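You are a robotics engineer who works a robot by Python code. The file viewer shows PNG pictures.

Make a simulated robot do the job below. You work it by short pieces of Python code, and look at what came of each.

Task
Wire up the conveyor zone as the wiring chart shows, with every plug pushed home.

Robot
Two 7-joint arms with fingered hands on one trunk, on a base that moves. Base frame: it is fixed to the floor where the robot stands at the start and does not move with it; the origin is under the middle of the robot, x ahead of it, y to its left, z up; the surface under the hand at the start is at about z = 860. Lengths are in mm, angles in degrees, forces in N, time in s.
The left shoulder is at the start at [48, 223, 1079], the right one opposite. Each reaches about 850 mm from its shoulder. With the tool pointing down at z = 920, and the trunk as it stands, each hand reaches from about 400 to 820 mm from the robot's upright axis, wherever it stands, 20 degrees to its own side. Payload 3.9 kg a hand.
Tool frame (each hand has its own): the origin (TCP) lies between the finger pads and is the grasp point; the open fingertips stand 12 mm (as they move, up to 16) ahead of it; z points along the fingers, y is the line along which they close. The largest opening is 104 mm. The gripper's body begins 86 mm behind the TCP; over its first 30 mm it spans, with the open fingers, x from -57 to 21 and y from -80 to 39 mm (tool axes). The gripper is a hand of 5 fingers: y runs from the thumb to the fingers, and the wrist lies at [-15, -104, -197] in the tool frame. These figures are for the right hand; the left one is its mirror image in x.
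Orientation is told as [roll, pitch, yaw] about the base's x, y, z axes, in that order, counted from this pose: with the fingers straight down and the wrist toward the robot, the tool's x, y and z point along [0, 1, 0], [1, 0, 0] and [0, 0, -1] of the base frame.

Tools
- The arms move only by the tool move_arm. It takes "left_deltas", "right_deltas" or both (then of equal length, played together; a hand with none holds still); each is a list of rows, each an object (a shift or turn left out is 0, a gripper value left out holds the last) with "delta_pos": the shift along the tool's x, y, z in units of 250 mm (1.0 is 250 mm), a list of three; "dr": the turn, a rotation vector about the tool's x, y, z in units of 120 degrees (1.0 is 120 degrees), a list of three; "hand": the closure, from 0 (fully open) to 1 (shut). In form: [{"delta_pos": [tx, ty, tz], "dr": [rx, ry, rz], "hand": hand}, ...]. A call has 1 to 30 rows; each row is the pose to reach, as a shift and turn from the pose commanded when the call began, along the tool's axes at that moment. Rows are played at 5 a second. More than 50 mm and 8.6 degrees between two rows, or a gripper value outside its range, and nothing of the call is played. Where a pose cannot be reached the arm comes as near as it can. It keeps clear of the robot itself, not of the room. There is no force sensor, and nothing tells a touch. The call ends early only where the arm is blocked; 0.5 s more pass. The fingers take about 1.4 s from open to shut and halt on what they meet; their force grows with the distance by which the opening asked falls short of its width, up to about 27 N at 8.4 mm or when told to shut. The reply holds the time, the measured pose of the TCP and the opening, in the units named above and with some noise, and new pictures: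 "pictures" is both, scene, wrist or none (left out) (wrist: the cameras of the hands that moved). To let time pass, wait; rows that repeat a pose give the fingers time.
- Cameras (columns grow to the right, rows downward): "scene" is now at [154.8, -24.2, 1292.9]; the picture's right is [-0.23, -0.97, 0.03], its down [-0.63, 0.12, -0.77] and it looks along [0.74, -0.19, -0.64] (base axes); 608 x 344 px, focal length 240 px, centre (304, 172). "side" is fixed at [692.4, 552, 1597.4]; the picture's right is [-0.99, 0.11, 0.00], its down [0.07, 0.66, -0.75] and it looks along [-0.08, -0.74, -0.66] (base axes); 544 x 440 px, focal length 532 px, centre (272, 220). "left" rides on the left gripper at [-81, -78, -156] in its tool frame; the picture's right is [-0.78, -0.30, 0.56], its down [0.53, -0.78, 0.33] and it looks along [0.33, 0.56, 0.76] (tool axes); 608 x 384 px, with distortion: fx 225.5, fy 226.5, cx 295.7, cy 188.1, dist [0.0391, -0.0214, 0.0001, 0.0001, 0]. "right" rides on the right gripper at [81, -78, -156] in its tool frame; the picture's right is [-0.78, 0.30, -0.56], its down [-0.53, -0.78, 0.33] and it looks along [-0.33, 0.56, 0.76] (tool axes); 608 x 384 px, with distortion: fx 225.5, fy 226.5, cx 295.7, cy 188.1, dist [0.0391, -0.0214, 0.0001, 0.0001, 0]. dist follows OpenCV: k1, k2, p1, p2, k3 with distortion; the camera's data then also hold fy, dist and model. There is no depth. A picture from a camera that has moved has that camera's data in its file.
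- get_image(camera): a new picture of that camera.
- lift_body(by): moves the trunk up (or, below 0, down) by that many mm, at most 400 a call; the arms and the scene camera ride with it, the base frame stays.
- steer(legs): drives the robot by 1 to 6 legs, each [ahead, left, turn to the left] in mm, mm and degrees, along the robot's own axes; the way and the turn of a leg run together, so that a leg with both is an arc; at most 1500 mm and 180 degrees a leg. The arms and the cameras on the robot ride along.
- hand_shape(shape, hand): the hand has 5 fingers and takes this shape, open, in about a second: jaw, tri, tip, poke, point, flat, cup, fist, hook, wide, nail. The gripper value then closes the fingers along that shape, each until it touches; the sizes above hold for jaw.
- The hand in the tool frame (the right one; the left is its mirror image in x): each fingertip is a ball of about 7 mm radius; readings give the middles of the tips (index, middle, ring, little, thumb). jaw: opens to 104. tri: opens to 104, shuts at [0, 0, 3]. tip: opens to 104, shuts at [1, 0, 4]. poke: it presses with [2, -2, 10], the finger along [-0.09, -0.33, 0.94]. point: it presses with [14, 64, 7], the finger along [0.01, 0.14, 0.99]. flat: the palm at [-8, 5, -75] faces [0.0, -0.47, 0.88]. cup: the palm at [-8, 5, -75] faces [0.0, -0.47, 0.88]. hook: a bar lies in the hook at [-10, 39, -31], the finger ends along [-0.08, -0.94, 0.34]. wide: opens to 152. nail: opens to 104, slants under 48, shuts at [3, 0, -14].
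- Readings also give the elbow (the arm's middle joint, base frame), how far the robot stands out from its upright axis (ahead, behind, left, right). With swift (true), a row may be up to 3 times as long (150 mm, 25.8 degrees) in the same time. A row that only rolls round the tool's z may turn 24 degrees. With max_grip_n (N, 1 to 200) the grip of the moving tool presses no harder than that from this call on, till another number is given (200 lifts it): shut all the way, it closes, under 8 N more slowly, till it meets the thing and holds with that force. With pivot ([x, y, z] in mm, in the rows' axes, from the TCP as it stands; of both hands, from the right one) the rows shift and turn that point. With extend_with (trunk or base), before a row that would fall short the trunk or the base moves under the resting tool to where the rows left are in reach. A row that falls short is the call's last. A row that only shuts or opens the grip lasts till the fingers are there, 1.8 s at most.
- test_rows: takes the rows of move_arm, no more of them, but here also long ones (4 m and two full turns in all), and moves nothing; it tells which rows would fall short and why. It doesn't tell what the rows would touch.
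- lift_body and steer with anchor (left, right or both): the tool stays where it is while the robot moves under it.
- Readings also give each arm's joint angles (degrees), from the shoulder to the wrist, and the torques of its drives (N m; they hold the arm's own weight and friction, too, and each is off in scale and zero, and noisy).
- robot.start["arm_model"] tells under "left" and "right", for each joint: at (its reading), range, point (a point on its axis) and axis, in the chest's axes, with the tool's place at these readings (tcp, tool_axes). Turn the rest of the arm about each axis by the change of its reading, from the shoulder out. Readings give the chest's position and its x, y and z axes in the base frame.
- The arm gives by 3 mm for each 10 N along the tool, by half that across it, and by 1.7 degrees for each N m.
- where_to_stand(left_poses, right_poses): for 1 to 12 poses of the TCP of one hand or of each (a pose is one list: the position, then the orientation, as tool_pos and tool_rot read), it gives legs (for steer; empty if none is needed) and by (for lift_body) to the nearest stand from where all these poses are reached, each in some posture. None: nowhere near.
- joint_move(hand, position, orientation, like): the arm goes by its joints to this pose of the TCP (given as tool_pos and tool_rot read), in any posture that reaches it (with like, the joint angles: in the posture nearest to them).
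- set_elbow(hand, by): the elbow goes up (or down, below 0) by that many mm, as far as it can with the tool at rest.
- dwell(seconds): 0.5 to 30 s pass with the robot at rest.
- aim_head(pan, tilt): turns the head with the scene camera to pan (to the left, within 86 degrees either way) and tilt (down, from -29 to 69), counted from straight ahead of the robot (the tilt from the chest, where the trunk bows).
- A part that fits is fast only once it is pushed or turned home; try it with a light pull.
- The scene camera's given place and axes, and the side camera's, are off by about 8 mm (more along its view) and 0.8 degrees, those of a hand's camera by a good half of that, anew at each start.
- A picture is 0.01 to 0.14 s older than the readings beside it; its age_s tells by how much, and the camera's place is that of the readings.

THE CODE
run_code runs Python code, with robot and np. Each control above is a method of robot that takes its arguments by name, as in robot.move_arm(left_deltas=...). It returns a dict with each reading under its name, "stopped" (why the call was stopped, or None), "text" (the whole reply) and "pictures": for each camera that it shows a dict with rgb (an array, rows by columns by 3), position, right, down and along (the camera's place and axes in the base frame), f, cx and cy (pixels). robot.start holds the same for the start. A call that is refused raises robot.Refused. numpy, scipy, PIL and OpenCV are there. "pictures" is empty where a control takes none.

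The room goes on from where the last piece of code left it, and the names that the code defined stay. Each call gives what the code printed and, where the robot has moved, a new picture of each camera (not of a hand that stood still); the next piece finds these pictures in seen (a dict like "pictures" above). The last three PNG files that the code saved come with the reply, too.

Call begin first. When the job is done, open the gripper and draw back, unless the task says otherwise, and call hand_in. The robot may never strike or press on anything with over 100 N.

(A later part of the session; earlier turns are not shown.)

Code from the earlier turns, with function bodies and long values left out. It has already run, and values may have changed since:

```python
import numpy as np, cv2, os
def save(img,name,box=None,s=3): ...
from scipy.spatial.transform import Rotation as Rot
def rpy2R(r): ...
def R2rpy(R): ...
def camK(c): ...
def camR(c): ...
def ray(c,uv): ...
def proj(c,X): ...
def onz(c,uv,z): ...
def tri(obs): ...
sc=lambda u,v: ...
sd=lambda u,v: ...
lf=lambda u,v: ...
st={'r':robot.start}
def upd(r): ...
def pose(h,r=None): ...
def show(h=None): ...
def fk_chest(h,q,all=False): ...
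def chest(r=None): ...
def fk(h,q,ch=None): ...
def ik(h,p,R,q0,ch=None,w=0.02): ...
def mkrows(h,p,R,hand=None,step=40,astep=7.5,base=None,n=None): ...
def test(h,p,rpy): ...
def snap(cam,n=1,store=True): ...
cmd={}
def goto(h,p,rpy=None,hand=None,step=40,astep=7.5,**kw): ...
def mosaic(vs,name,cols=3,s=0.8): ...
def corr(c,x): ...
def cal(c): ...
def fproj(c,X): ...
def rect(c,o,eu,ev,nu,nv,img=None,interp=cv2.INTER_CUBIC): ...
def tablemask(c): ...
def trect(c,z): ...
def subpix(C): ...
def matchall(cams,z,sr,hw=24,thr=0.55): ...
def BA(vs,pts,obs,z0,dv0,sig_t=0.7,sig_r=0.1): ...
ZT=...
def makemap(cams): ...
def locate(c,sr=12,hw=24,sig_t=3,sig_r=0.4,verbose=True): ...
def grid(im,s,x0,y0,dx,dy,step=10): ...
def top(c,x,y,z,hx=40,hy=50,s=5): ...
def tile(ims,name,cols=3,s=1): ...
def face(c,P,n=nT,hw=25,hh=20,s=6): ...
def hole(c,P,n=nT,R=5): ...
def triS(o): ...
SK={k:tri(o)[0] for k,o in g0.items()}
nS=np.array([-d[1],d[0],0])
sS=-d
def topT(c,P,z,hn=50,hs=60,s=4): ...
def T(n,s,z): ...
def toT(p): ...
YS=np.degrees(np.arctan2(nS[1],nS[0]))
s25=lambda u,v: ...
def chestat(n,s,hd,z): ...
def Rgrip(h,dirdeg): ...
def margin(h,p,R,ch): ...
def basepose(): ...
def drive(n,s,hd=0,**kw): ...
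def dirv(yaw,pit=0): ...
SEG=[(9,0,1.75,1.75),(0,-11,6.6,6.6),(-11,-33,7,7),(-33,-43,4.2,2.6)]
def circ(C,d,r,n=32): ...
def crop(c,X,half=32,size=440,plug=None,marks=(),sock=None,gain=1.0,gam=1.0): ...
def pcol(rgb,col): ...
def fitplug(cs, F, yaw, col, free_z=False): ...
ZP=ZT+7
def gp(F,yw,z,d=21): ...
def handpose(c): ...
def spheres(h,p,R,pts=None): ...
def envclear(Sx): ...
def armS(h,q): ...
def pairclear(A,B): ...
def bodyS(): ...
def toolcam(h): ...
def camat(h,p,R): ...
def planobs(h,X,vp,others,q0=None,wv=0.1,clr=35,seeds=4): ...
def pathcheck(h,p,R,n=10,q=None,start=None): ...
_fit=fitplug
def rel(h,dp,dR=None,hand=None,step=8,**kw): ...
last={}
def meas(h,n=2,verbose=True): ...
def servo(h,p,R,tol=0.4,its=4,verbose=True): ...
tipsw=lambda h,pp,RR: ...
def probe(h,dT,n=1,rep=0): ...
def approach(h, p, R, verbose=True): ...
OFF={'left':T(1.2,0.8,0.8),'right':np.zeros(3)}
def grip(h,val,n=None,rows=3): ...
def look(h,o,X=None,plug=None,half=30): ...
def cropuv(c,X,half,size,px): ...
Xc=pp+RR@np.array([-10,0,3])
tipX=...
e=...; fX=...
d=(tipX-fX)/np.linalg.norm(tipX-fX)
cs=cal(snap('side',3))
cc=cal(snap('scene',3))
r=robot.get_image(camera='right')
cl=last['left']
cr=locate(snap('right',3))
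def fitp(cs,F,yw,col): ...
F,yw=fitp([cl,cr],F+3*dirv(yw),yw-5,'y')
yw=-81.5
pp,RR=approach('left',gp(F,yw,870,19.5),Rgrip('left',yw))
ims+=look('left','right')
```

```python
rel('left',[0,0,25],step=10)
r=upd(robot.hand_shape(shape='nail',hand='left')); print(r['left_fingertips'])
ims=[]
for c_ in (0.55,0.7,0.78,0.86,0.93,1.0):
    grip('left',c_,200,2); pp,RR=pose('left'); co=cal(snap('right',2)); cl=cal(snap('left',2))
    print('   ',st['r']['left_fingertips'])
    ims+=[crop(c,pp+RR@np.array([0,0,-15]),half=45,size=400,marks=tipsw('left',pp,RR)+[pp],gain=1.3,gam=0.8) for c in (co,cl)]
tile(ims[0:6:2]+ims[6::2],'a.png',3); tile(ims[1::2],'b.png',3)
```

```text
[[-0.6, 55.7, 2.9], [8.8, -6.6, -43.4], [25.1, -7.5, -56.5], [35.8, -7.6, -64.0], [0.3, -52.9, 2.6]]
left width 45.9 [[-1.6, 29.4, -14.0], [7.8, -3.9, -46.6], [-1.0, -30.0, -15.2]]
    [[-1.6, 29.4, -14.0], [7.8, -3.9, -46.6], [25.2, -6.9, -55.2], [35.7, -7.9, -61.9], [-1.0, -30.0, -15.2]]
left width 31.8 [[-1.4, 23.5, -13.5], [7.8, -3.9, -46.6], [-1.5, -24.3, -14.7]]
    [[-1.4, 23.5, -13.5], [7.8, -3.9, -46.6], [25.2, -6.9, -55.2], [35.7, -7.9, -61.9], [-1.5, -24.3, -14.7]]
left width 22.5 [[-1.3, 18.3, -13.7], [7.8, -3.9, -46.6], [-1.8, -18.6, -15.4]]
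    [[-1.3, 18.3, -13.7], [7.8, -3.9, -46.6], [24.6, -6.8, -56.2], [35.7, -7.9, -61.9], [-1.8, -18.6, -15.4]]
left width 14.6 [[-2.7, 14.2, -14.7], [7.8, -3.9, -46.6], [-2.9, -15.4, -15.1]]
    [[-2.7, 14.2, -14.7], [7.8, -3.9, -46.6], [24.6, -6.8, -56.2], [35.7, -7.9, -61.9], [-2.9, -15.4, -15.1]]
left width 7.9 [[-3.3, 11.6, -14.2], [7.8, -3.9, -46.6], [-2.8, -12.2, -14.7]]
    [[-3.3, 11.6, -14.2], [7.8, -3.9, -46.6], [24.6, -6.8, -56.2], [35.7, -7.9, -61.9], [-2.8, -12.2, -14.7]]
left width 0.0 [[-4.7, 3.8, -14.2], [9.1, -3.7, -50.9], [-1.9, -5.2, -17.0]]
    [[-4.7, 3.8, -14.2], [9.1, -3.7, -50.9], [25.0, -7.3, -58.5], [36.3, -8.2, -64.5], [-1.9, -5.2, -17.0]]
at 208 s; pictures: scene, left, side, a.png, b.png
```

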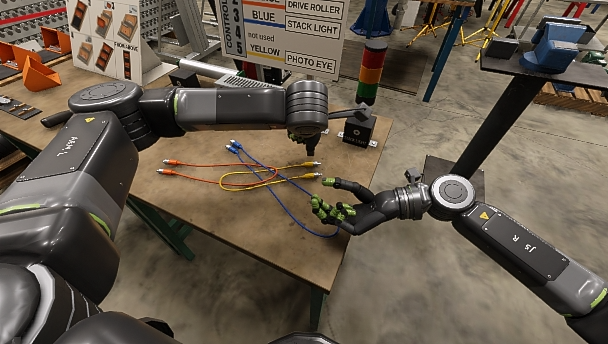

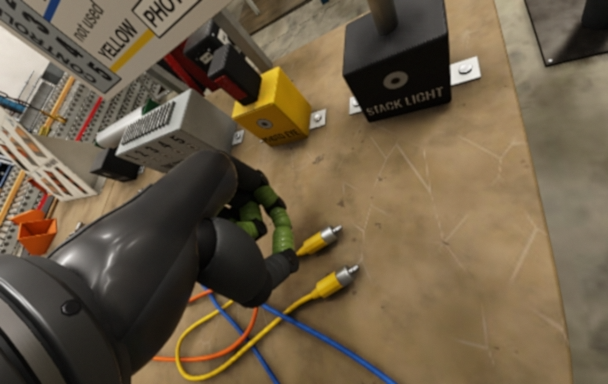

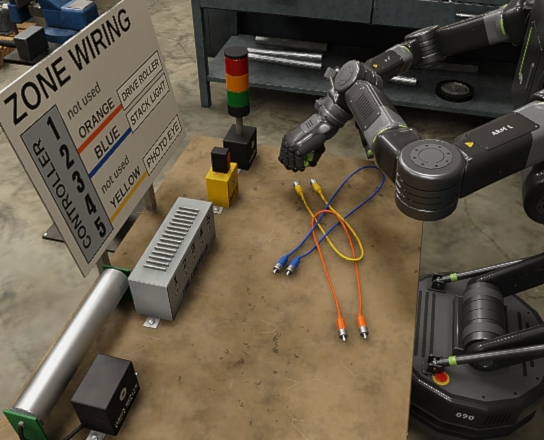

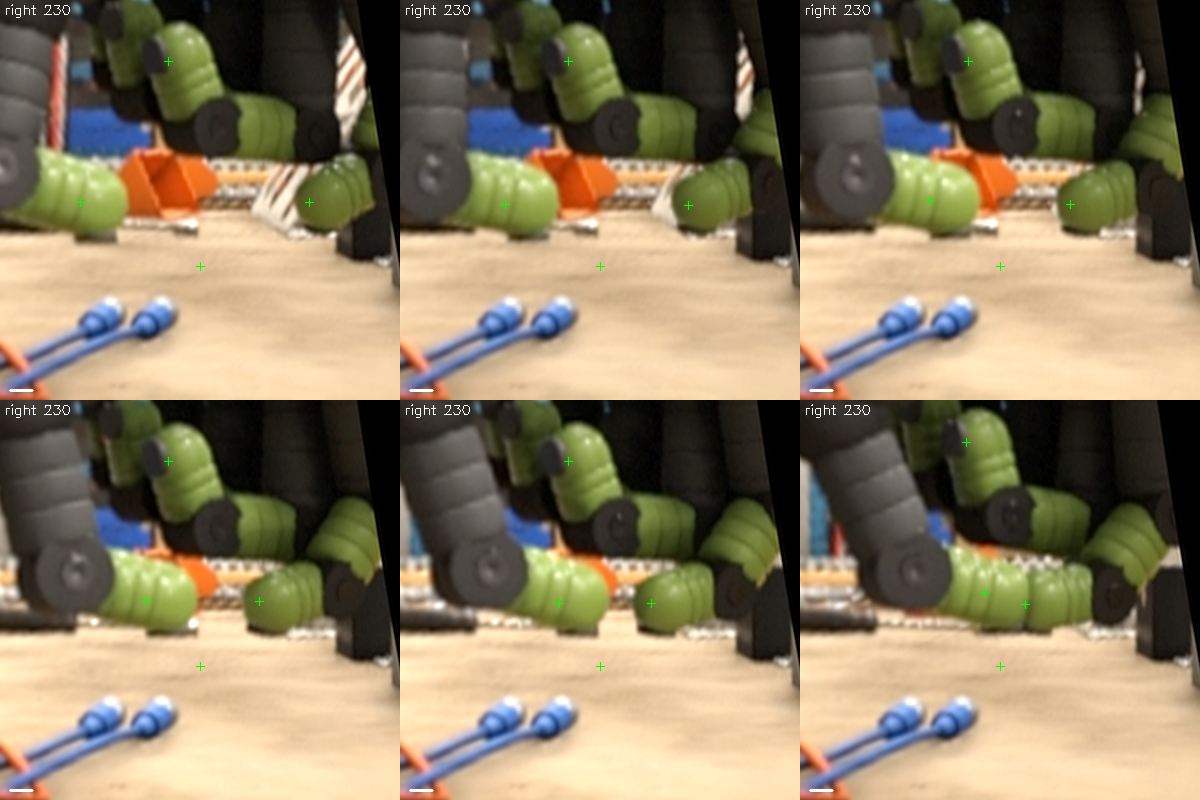

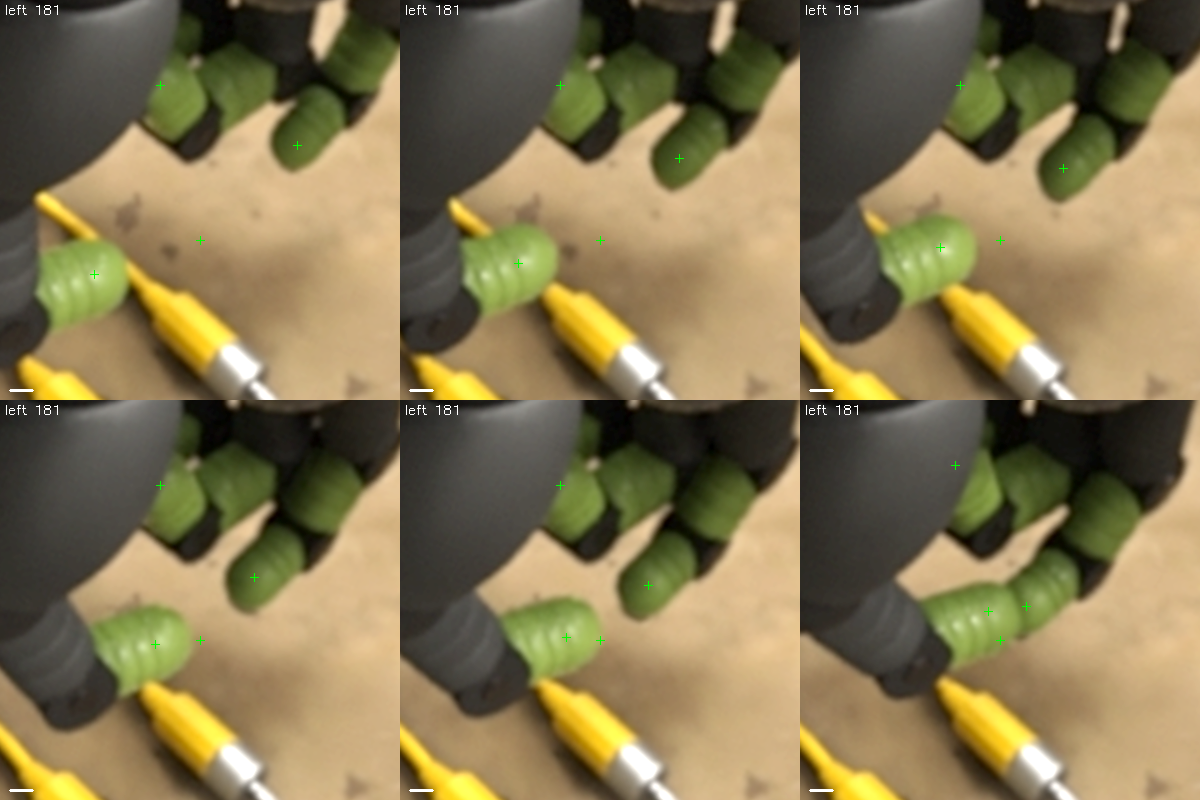

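```python
r=upd(robot.hand_shape(shape='tri',hand='left')); grip('left',0.76,rows=2)
pp,RR=meas('left',3); cl=last['left']; cr=locate(snap('right',3))
F,yw=fitp([cl,cr],F,yw,'y'); print(F,yw)
im0=crop(cl,F-15*dirv(yw),half=35,size=500,plug=(F,dirv(yw)))
pp,RR=approach('left',gp(F,yw,882,19.5),Rgrip('left',yw))
pp,RR=approach('left',gp(F,yw,872,19.5),Rgrip('left',yw))
grip('left',1,4,4); ims=look('left','right')
rel('left',T(28,8,3),Rot.from_euler('z',12,degrees=True).as_matrix(),step=5); grip('left',1,rows=1); ims+=look('left','right')
rel('left',T(0,0,15),step=4); grip('left',1,rows=1); ims+=look('left','right')
tile(ims[0::2]+ims[1::2],'a.png',3)
```

```text
left width 23.9 [[-7.8, 19.0, 3.8], [8.3, 19.2, 3.8], [-0.1, -20.8, 2.8]]
locate left 25 med 0.14 rot [-0.01 -0.12  0.01] t [0.55 0.04 0.47]
locate right 73 med 0.26 rot [-0.05  0.07  0.13] t [-0.99  1.93  0.84]
[ 538.88 -375.16  867.8 ] -80.07524542715497
  at errT [ 0.64  0.54 -0.44] rot [ 0.06 -0.29 -0.13]
  at errT [ 0.26 -1.92  2.34] rot [-0.08 -0.21 -0.18]
left width 9.2 [[-9.0, 10.1, 4.1], [9.8, 11.1, 4.5], [-0.3, -15.1, 2.5]]
left width 9.3 [[-9.0, 10.1, 4.1], [9.8, 11.1, 4.5], [-0.3, -15.1, 2.5]]
left width 9.9 [[-9.0, 10.1, 4.1], [8.9, 10.7, 2.6], [-0.3, -15.1, 2.5]]
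at 223 s; pictures: scene, left, side, a.png
```

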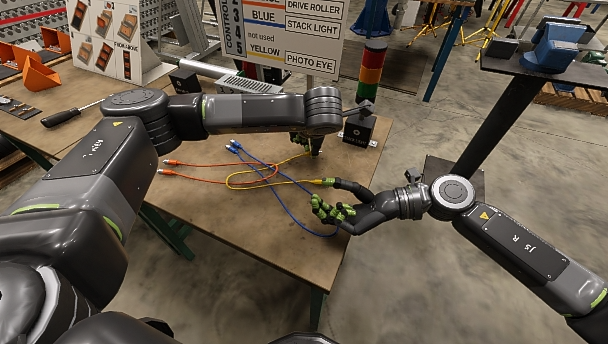

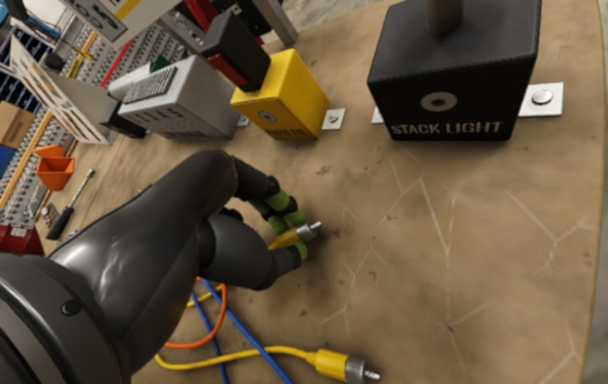

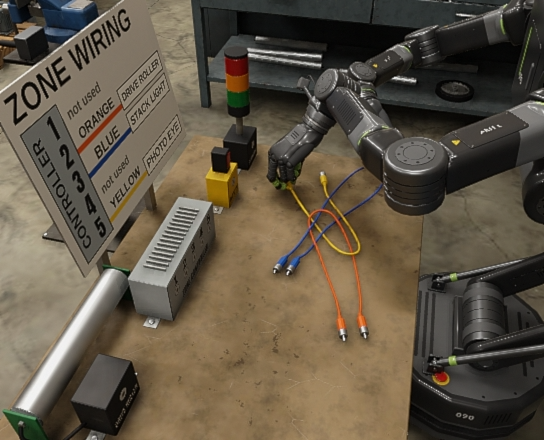

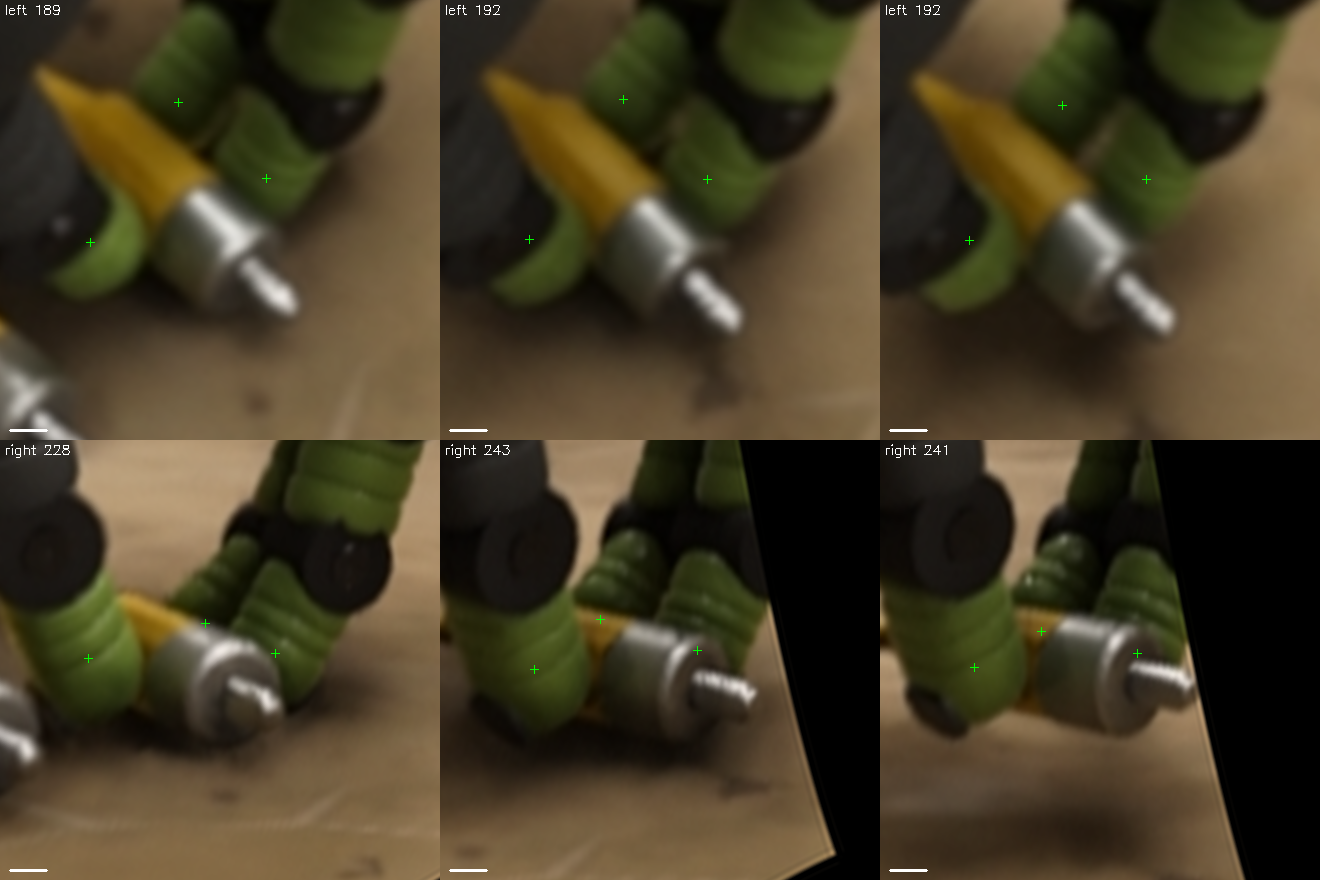

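```python
Rins={'left':Rgrip('left',YS),'right':Rgrip('right',YS)}
def overview(name='c.png',cam='side'):
    c=cal(snap(cam,2,store=False)); im=rect(c,T(800,480,ZT),-sS/1.6,-nS/1.6,1300,740); save(grid(im,1,480,800,-1/1.6,-1/1.6,50),name,None,1)
print(toT(pose('left')[0]))
pathcheck('left',T(680,-40,915),Rgrip('left',YS-20))
goto('left',T(655,-110,912),Rgrip('left',YS-40),step=12)
goto('left',T(680,-40,915),Rgrip('left',YS-15),step=12,astep=4); grip('left',1,rows=1)
pp,RR=meas('left',3); im1=crop(last['left'],pp+RR@np.array([-10,0,3]),half=30)
save(im1,'a.png',None,1); overview()
```

```text
[ 653.81 -137.87  889.8 ]
path ikerr 0.0 env [20. 23. 25. 28. 30. 33. 35. 36. 38. 43.] arm [ 78.  85.  93. 100. 109. 117. 126. 134. 144. 153.] q [  84.   42.  -82.   86. -132.  106.  -71.]
left width 9.9 [[-9.0, 10.1, 4.1], [8.3, 10.3, 3.1], [-0.3, -15.1, 2.5]]
locate left 88 med 0.09 rot [-0.07  0.05  0.01] t [ 0.04  1.86 -0.18]
at 229 s; pictures: scene, left, side, a.png, c.png
```

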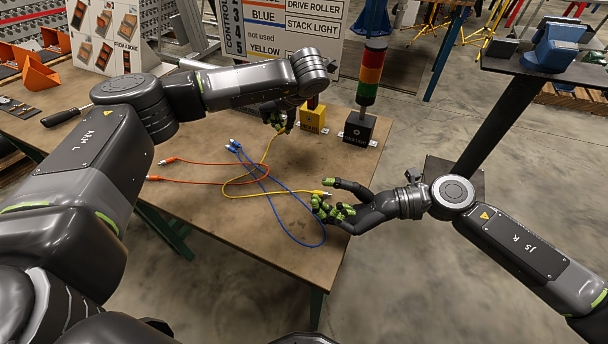

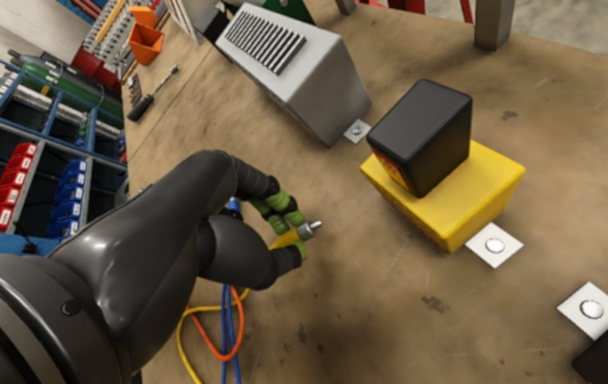

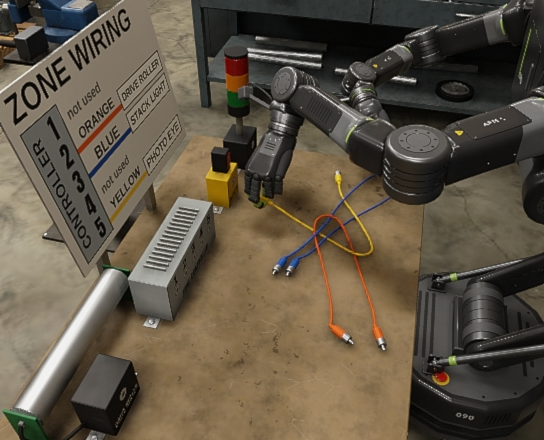

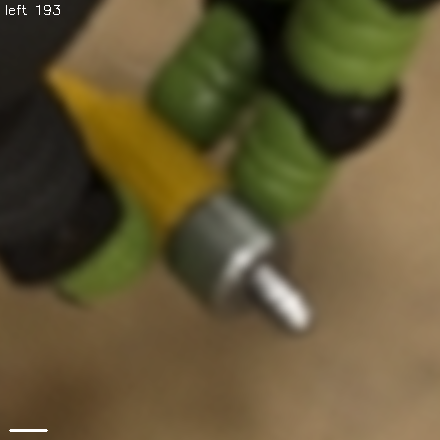

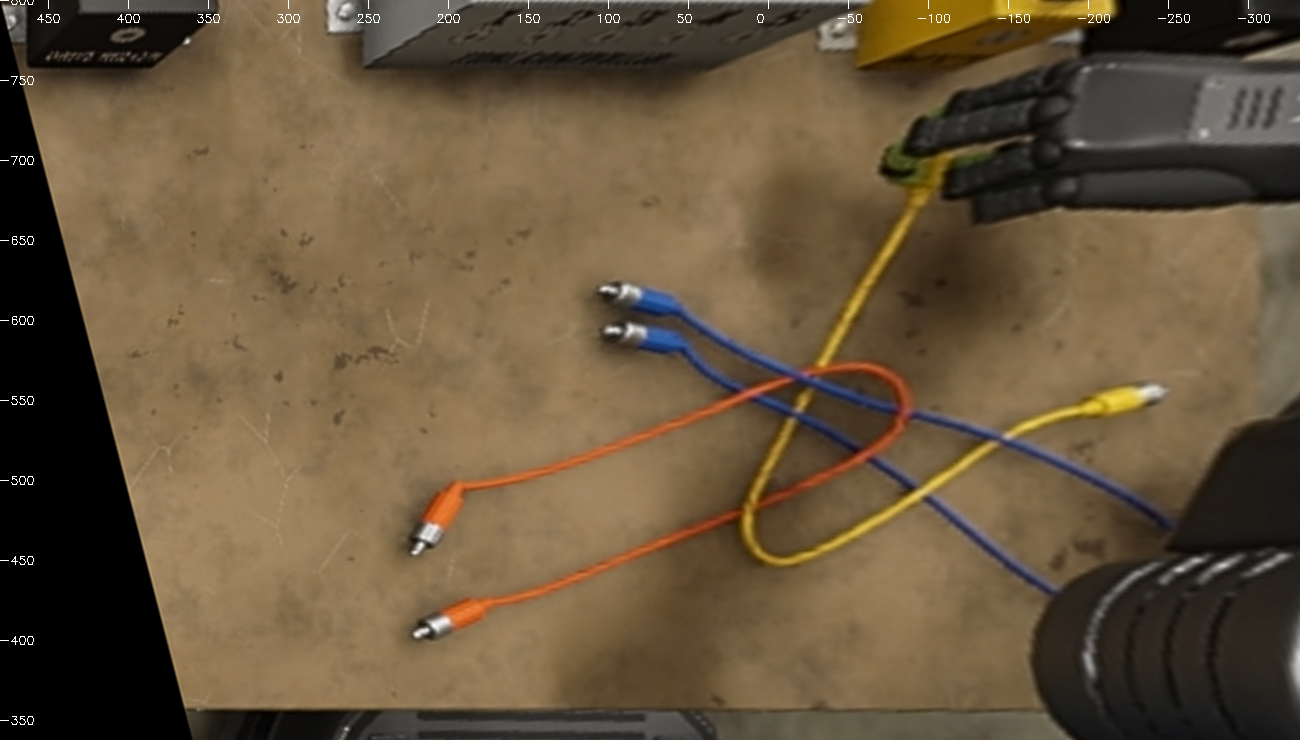

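```python
def ovimg(cam='side',sc_=0.9):
    c=cal(snap(cam,1,store=False)); im=rect(c,T(800,480,ZT),-sS/sc_,-nS/sc_,int(820*sc_),int(470*sc_)); return grid(im,1,480,800,-1/sc_,-1/sc_,50)
ims=[]
goto('left',T(690,-10,914),Rgrip('left',YS-8),step=6,astep=3); ims.append(ovimg())
goto('left',T(695,15,914),Rgrip('left',YS),step=6,astep=3); ims.append(ovimg())
tile(ims,'a.png',2); show('left')
```

```text
left [657.7, -228.6, 913.4] [0.1, 0.4, 69.2] w 9.0 q [87.0, 39.1, -84.8, 70.5, -127.6, 107.5, -63.7] elb [402.0, -96.7, 1118.5]
at 233 s; pictures: scene, left, side, a.png
```

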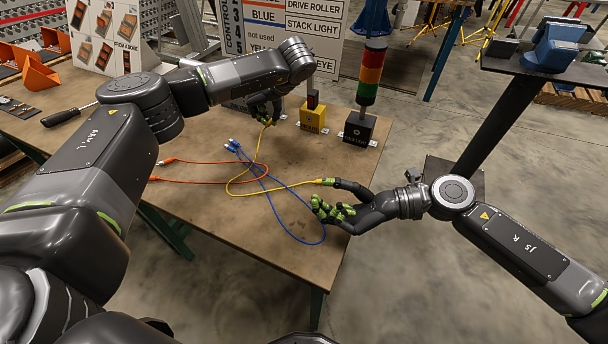

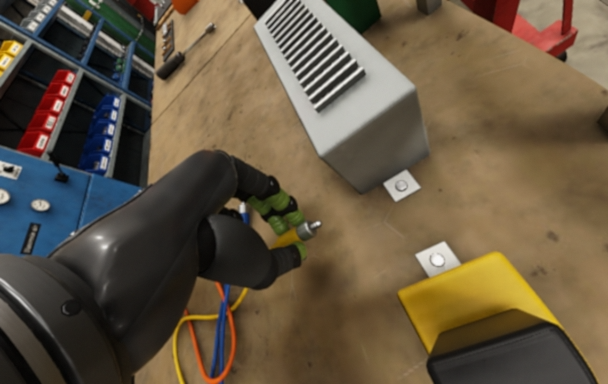

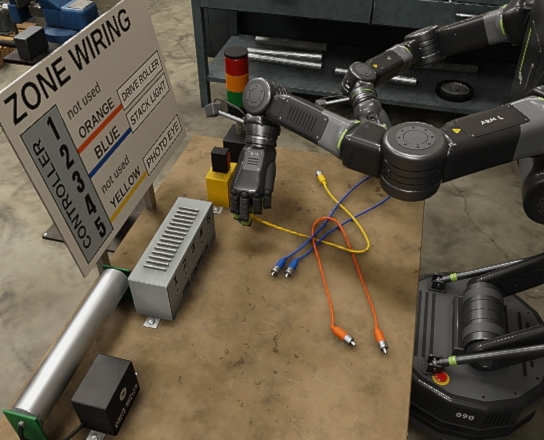

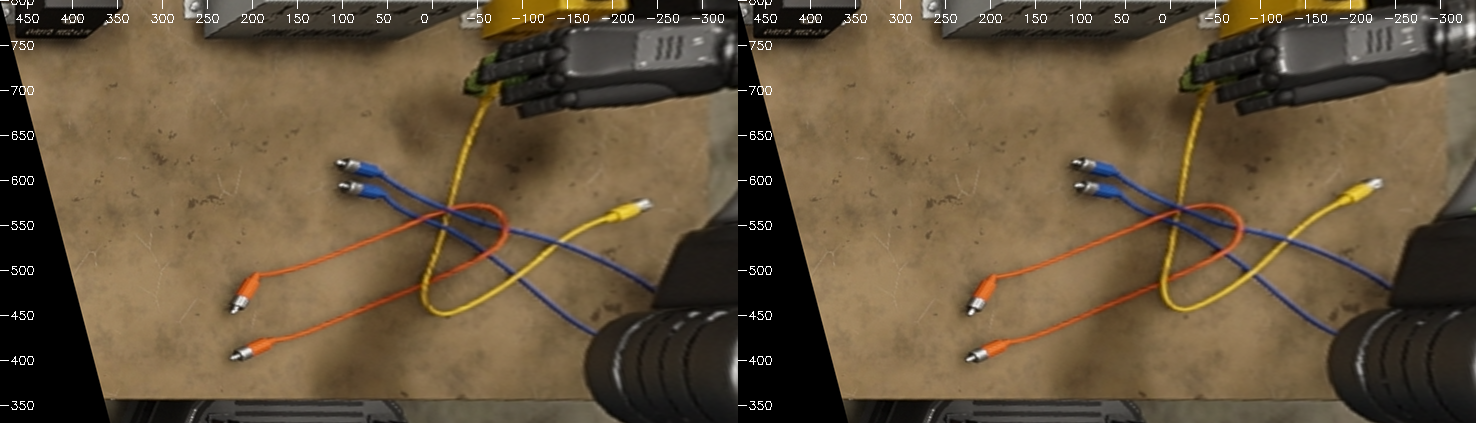

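```python
ims=[]
goto('left',T(700,40,914),step=6); ims.append(ovimg())
goto('left',T(705,65,914),step=6); ims.append(ovimg())
tile(ims,'a.png',2); show('left'); grip('left',1,rows=1)
def obsfor(h,sk,lat=170,dn=-45,dz=30,**kw):
    o='left' if h=='right' else 'right'; sg=1 if h=='right' else -1
    q0=st['r'][h+'_joint angles']; Os=[armS(h,q0)]
    for dd in ([-20,0,3],[-20,0,60]):
        q,e=ik(h,SK[sk]+T(*dd),Rins[h],q0); Os.append(armS(h,q))
    print('insert q',q.round(0),round(e,1))
    return planobs(o,SK[sk]-nS*12,SK[sk]+T(dn,sg*lat,dz),np.vstack(Os),**kw)
po,Ro,qo=obsfor('left','s5',clr=30,seeds=6)
pathcheck('right',po,Ro); print(test('right',po,Ro))
```

```text
left [684.2, -184.4, 913.5] [-0.3, 0.1, 69.7] w 9.9 q [87.6, 41.6, -85.5, 64.8, -128.6, 102.6, -69.7] elb [397.9, -81.8, 1121.8]
left width 7.2 [[-8.6, 9.5, 5.0], [8.8, 11.0, 2.7], [-0.2, -14.9, 4.0]]
insert q [  94.   35.  -86.   52. -129.  104.  -78.] 0.0
obs q [ 70. -15. -83.  45. -37.  42. -78.] tcpT [569.  -9. 961.] rpy [-162.   66.   96.] camT [ 677. -168.  958.] dist 247.0 px [89. 71.] env 30.0 arm 77.0 cost 27.5
path ikerr 0.0 env [38. 37. 37. 36. 35. 34. 33. 32. 31. 30.] arm [214. 195. 176. 159. 142. 127. 111.  98.  87.  79.] q [ 65. -16. -70.  45. -56.  46. -72.]
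every row is in reach
right fingertips at the last pose, as now bent (base frame): [[539.0, -195.0, 941.0], [522.0, -193.0, 944.0], [495.0, -255.0, 949.0], [483.0, -259.0, 949.0], [532.0, -214.0, 983.0]]
at 242 s; pictures: scene, left, side, a.png
```

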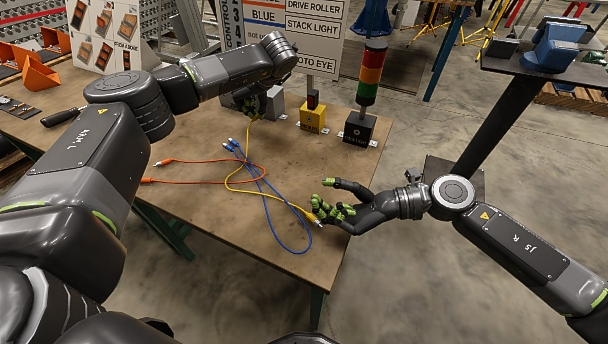

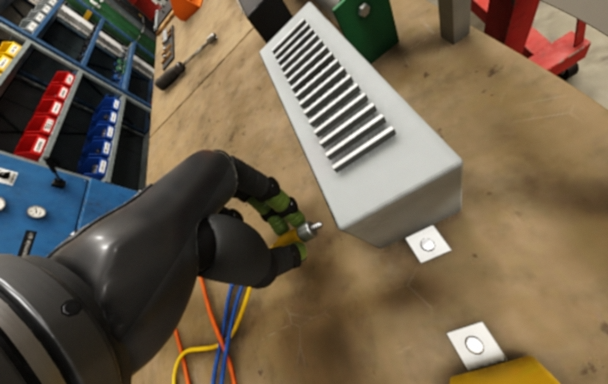

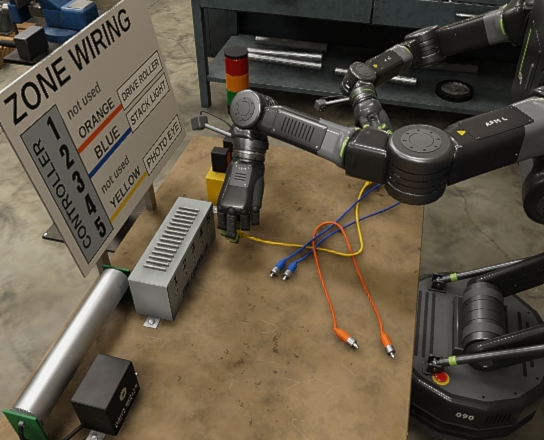

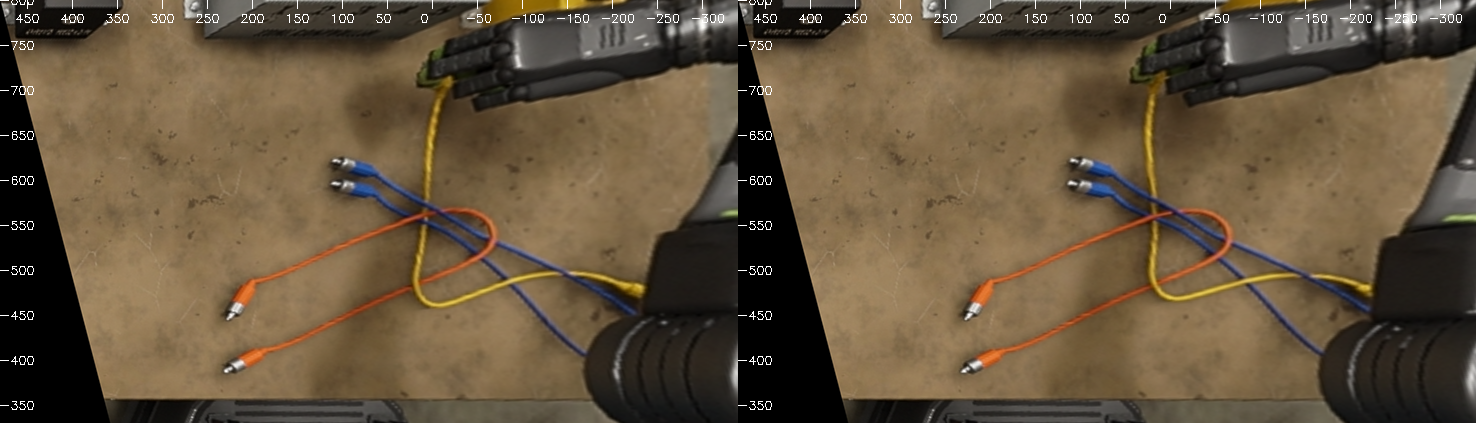

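```python
goto('right',po,Ro,step=25)
def look2(h,sk,plug=None,half=30,size=600,X=None):
    global LX,LH,LS
    o='left' if h=='right' else 'right'
    pp,RR=meas(h,3); co=locate(snap(o,4),sr=8,sig_t=1.5,sig_r=0.2); last[o]=co
    LX=pp+RR@np.array([22*(1 if h=='right' else -1),0,3]) if X is None else X; LH=half; LS=size
    pl=None if plug is None else (pp+RR@plug[0],RR@plug[1])
    print('tcp-socket T',toT(pp-SK[sk]),'rpy',R2rpy(RR))
    return [crop(c,LX,half=half,size=size,plug=pl,sock=SK[sk] if c is co else None,gam=0.75) for c in (last[h],co)]
ims=look2('left','s5',half=35,size=700); tile(ims,'a.png',2)
```

```text
locate left 62 med 0.06 rot [ 0.   -0.01  0.02] t [-0.66  1.54 -0.03]
locate right 120 med 0.15 rot [-0.07  0.2   0.29] t [0.91 1.71 0.44]
tcp-socket T [-51.01  -0.08   2.46] rpy [-0.31  0.09 69.72]
at 245 s; pictures: scene, right, side, a.png
```

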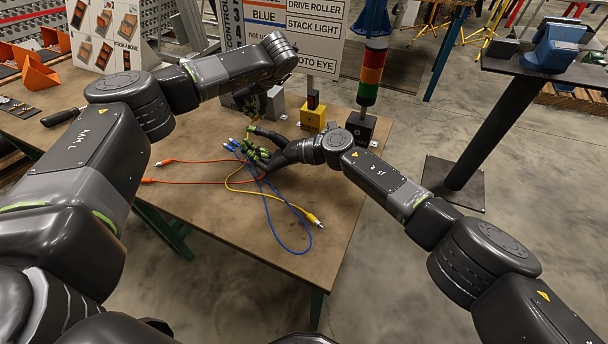

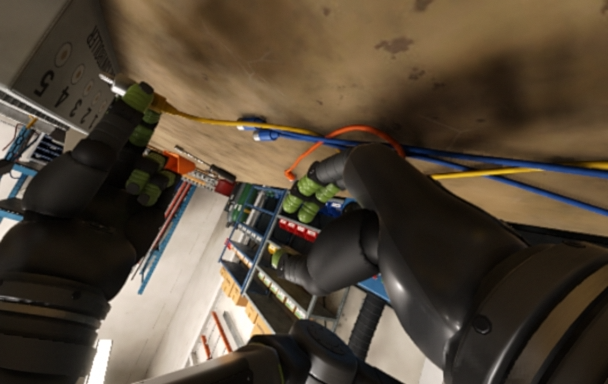

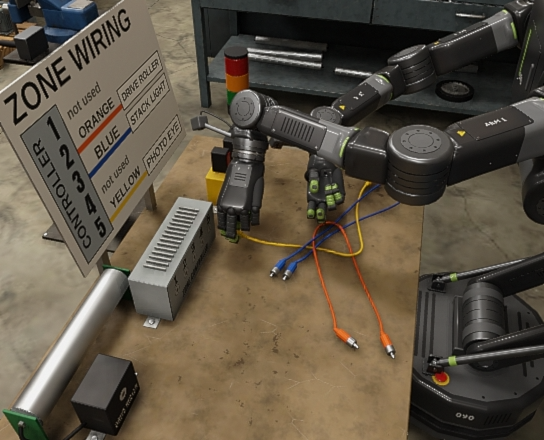

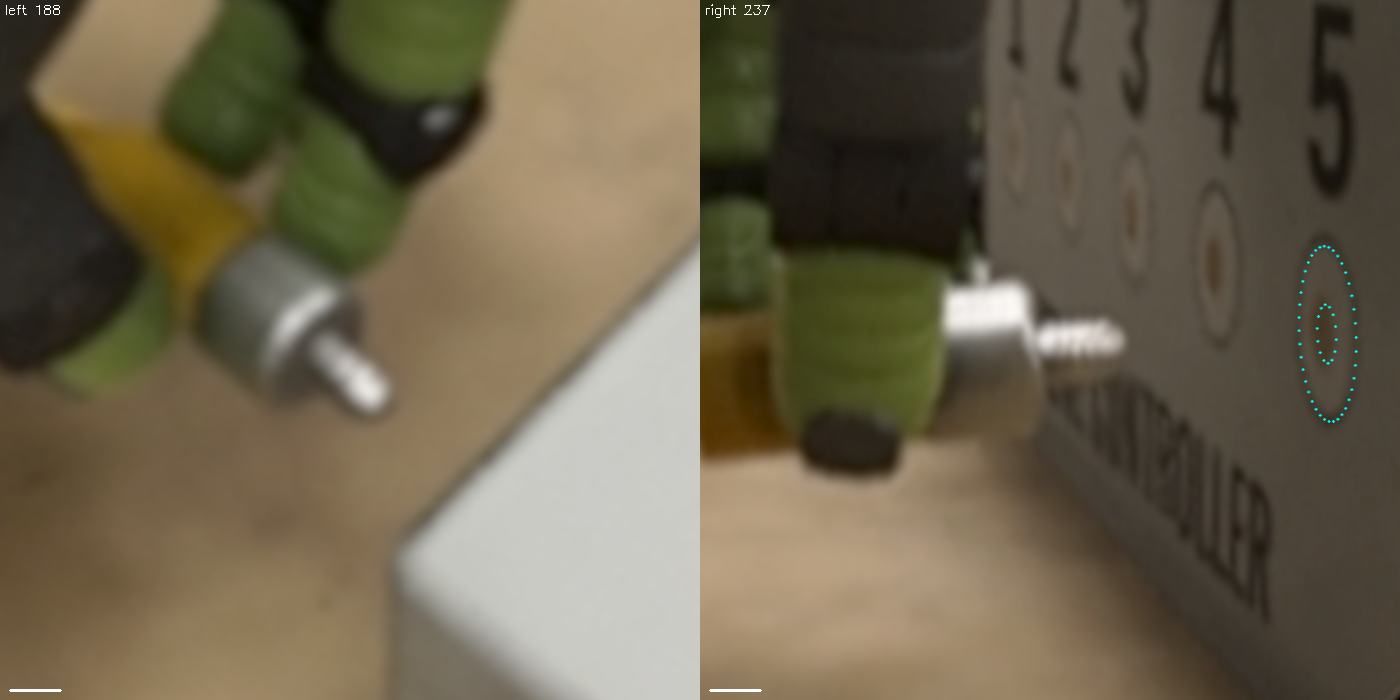

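```python
def pick(h,pa,pb):
    o='left' if h=='right' else 'right'
    X,e=tri([(last[h],cropuv(last[h],LX,LH,LS,pa)),(last[o],cropuv(last[o],LX,LH,LS,pb))]); pp,RR=handpose(last[h]); print('tool',RR.T@(X-pp),e); return RR.T@(X-pp)
def redraw(h,sk,plug,half=22,size=600,name='a.png',raw=True):
    o='left' if h=='right' else 'right'; pp,RR=handpose(last[h]); pl=(pp+RR@plug[0],RR@plug[1])
    ims=[crop(c,pl[0]-4*pl[1],half=half,size=size,plug=pl,sock=SK[sk] if c is last[o] else None,gam=0.7) for c in (last[h],last[o])]
    if raw: ims+=[crop(c,pl[0]-4*pl[1],half=half,size=size,gam=0.7) for c in (last[h],last[o])]
    tile(ims,name,2)
a_=pick('left',(368,392),(408,347)); b_=pick('left',(308,348),(330,358))
d_=a_-b_; d_/=np.linalg.norm(d_); print(d_)
redraw('left','s5',(b_,d_))
```

```text
tool [-27.07  -2.91   2.26] [array([ 0.3, -0. ]), array([0.2, 0.3])]
tool [-19.07  -2.81   2.92] [array([ 0.4, -0. ]), array([0.3, 0.4])]
[-1.   -0.01 -0.08]
at 245 s; pictures: a.png
```

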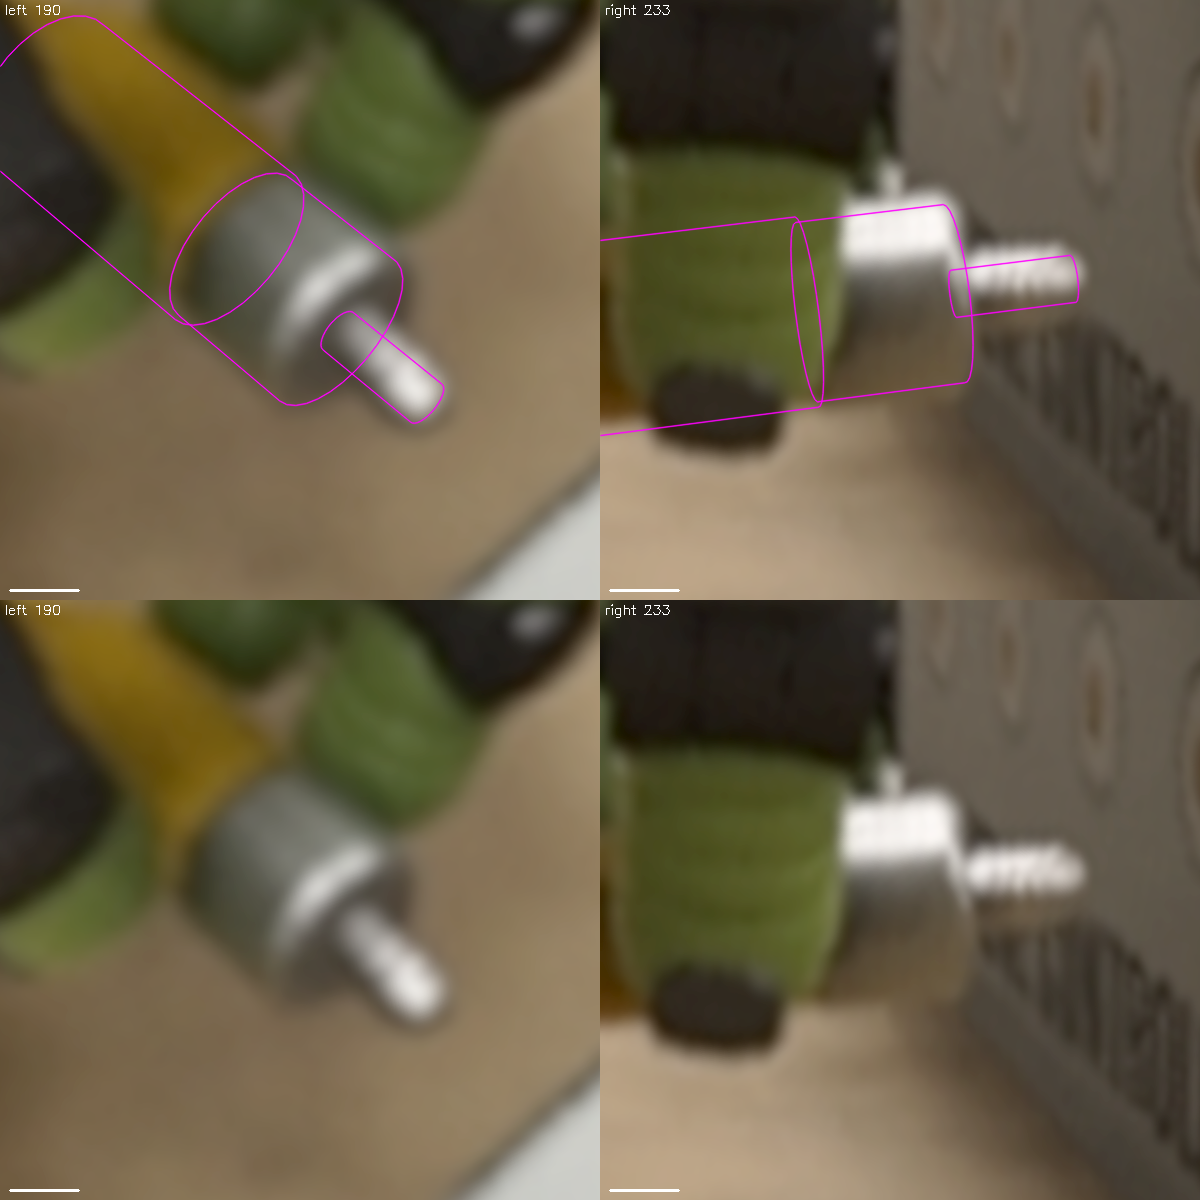

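```python
SEG[0]=(9.5,0,2.3,2.4); SEG[1]=(0,-11,7.1,7.1); SEG[2]=(-11,-33,7.2,7.2)
def unit(v): v=np.array(v,float); return v/np.linalg.norm(v)
PL=(np.array([-19.1,-3.0,3.4]),unit([-1,-0.05,-0.06]))
def tipT(h,sk,PL):
    pp,RR=handpose(last[h]); return toT(pp+RR@(PL[0]+9.5*PL[1])-SK[sk])
def aim(h,sk,PL,R,gap,step=4,off=(0,0)):
    p=SK[sk]+T(-gap,*off)-R@(PL[0]+9.5*PL[1]); goto(h,p-OFF[h],R,step=step)
    meas(h,2,False); t=tipT(h,sk,PL); print('tip-socket',t,'cmd-true',toT(cmd[h][0]-handpose(last[h])[0])); return t
Rk=Rot.from_euler('z',2,degrees=True).as_matrix()@Rins['left']; print(toT(Rk@PL[1]))
OFF['left']=T(-1,0,-1.)
t=aim('left','s5',PL,Rk,10); t=aim('left','s5',PL,Rk,3)
ims=look2('left','s5',PL,half=25,size=600); tile(ims,'a.png',2)
```

```text
[ 1.   -0.02  0.06]
tip-socket [-8.32  0.34 -2.22] cmd-true [-0.68 -0.23  3.16]
tip-socket [-2.99  1.4  -0.43] cmd-true [ 0.99 -1.34  1.33]
locate left 52 med 0.09 rot [0.06 0.04 0.01] t [-0.32  1.18 -0.  ]
locate right 139 med 0.18 rot [-0.08  0.23  0.3 ] t [0.95 1.34 0.68]
tcp-socket T [-31.64   3.61   2.62] rpy [ 0.15 -0.04 71.81]
at 248 s; pictures: scene, left, side, a.png
```

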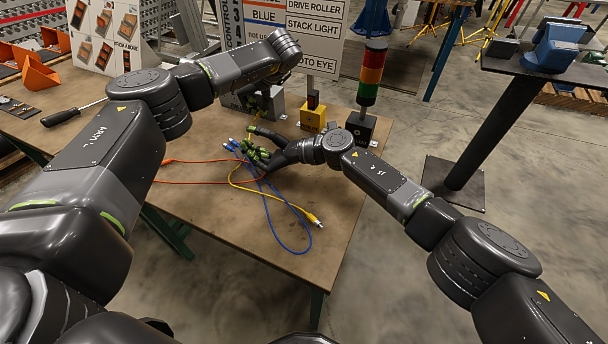

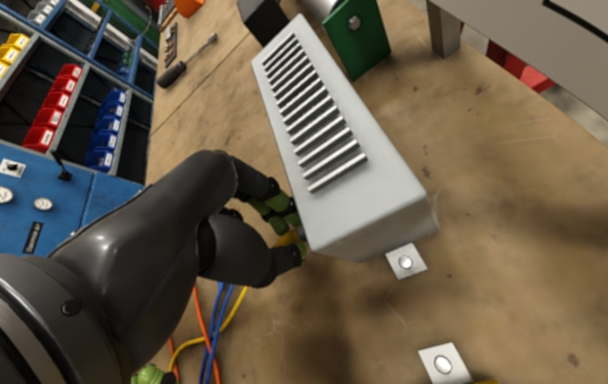

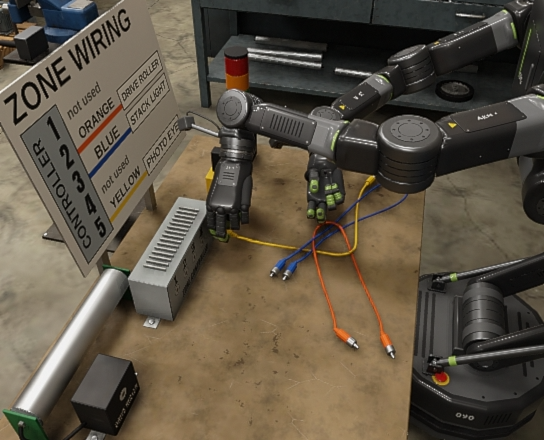

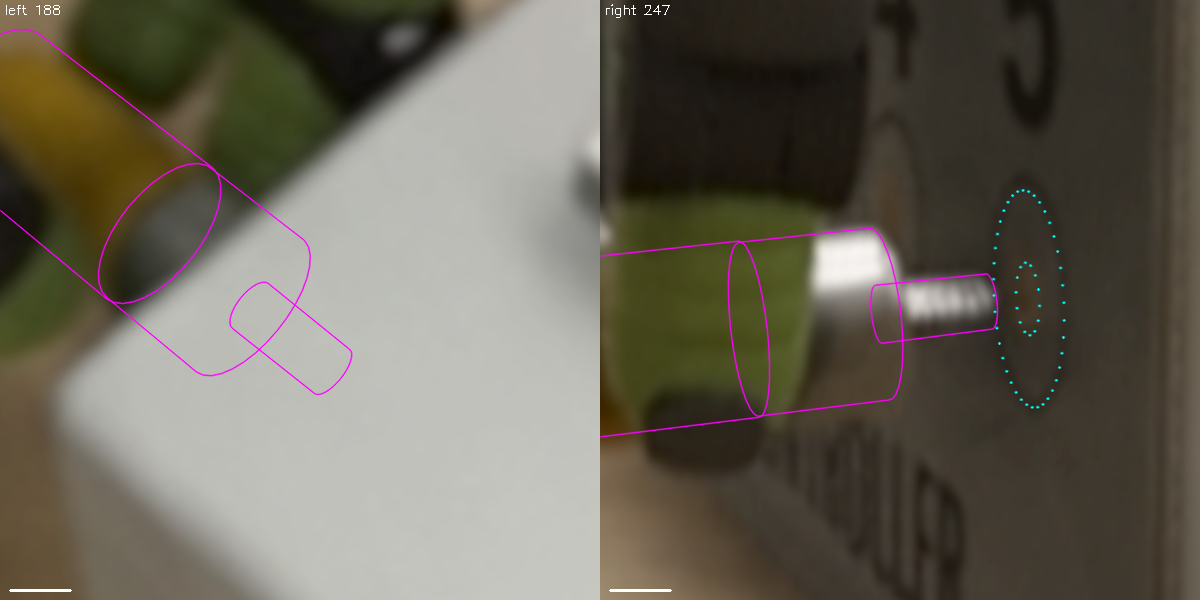

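```python
PL=(np.array([-19.1,-3.0,3.9]),unit([-1,-0.05,-0.04]))
def feed(h,sk,PL,dT,step=1.0,half=22,size=440):
    o='left' if h=='right' else 'right'
    rel(h,T(*dT),step=step); pp,RR=meas(h,2,False); co=locate(snap(o,4),sr=6,sig_t=1.5,sig_r=0.2,verbose=False); last[o]=co
    print(dT,'tip-socket',tipT(h,sk,PL),'cmd-true',toT(cmd[h][0]-pp),'w',st['r'][h+'_width'],'rpy',R2rpy(RR))
    return crop(co,SK[sk]-nS*12+[0,0,3],half=half,size=size,gam=0.65)
ims=[feed('left','s5',PL,(1.5,-1.0,1.0)),feed('left','s5',PL,(4,0,0))]
tile(ims,'a.png',2,1.4)
```

```text
(1.5, -1.0, 1.0) tip-socket [-1.41 -0.73  1.82] cmd-true [ 0.92 -0.19 -0.57] w 6.1 rpy [ 0.12 -0.09 71.75]
(4, 0, 0) tip-socket [3.31 1.05 1.77] cmd-true [ 0.2  -1.94 -0.54] w 6.5 rpy [ 0.13 -0.13 71.79]
at 252 s; pictures: scene, left, side, a.png
```

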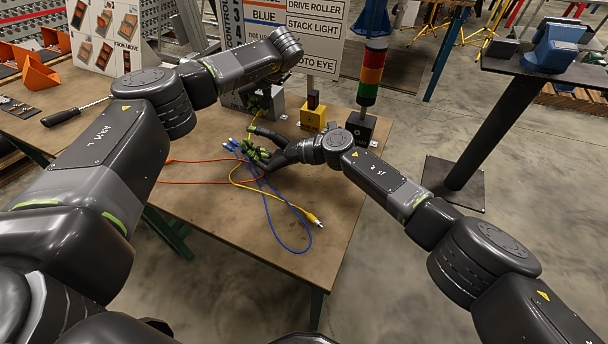

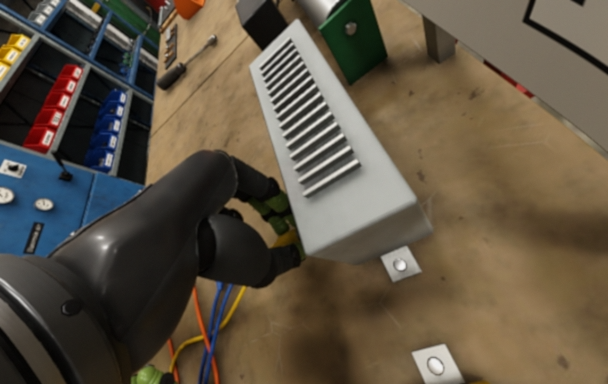

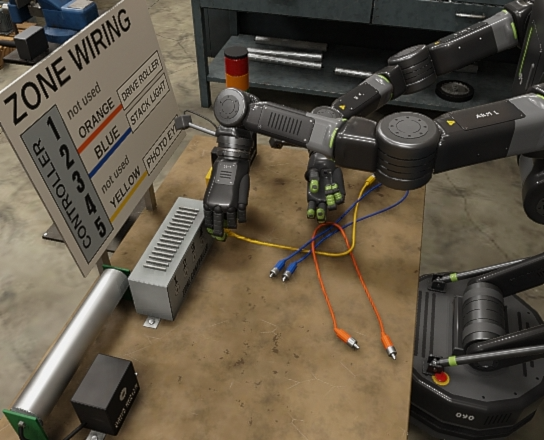

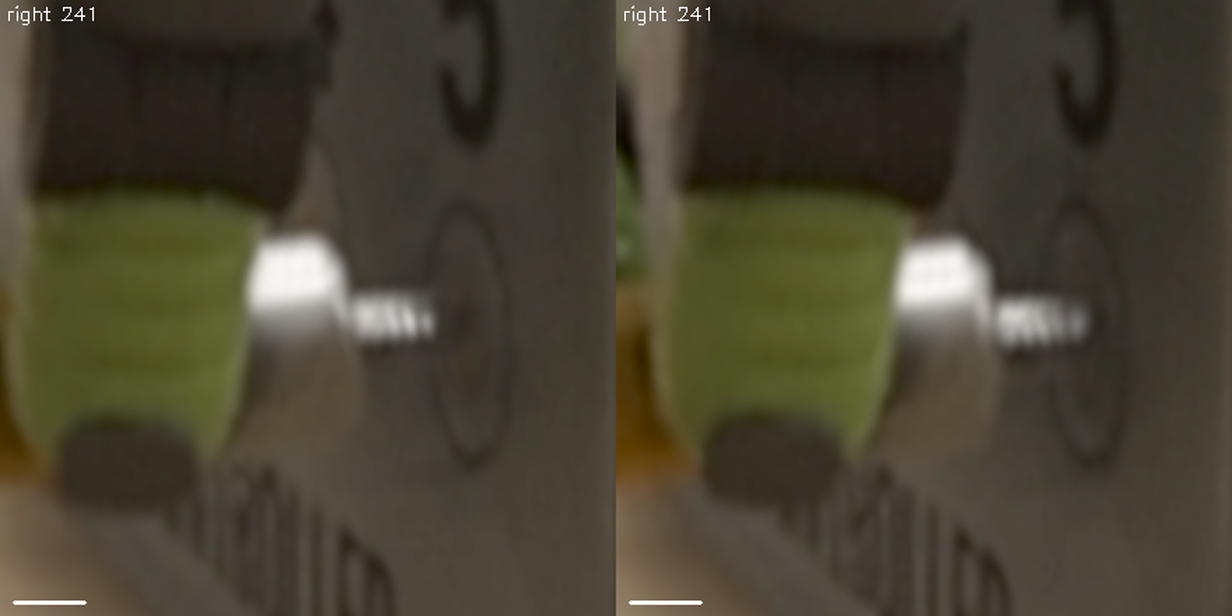

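```python
ims.append(feed('left','s5',PL,(3,-0.3,0)))
tile(ims[-2:],'a.png',2,1.4); print(st['r']['left_fingertips'])
pp,RR=handpose(last['left']); save(crop(last['left'],pp,half=30,size=500,gam=0.7),'b.png',None,1)
```

```text
(3, -0.3, 0) tip-socket [4.55 1.46 0.29] cmd-true [ 1.94 -2.65  0.83] w 7.3 rpy [ 0.38 -0.1  71.8 ]
[[-8.6, 9.5, 5.0], [9.1, 10.8, 3.8], [24.3, -6.4, -61.9], [35.4, -6.1, -68.1], [1.1, -15.9, 3.8]]
at 253 s; pictures: scene, side, a.png, b.png
```

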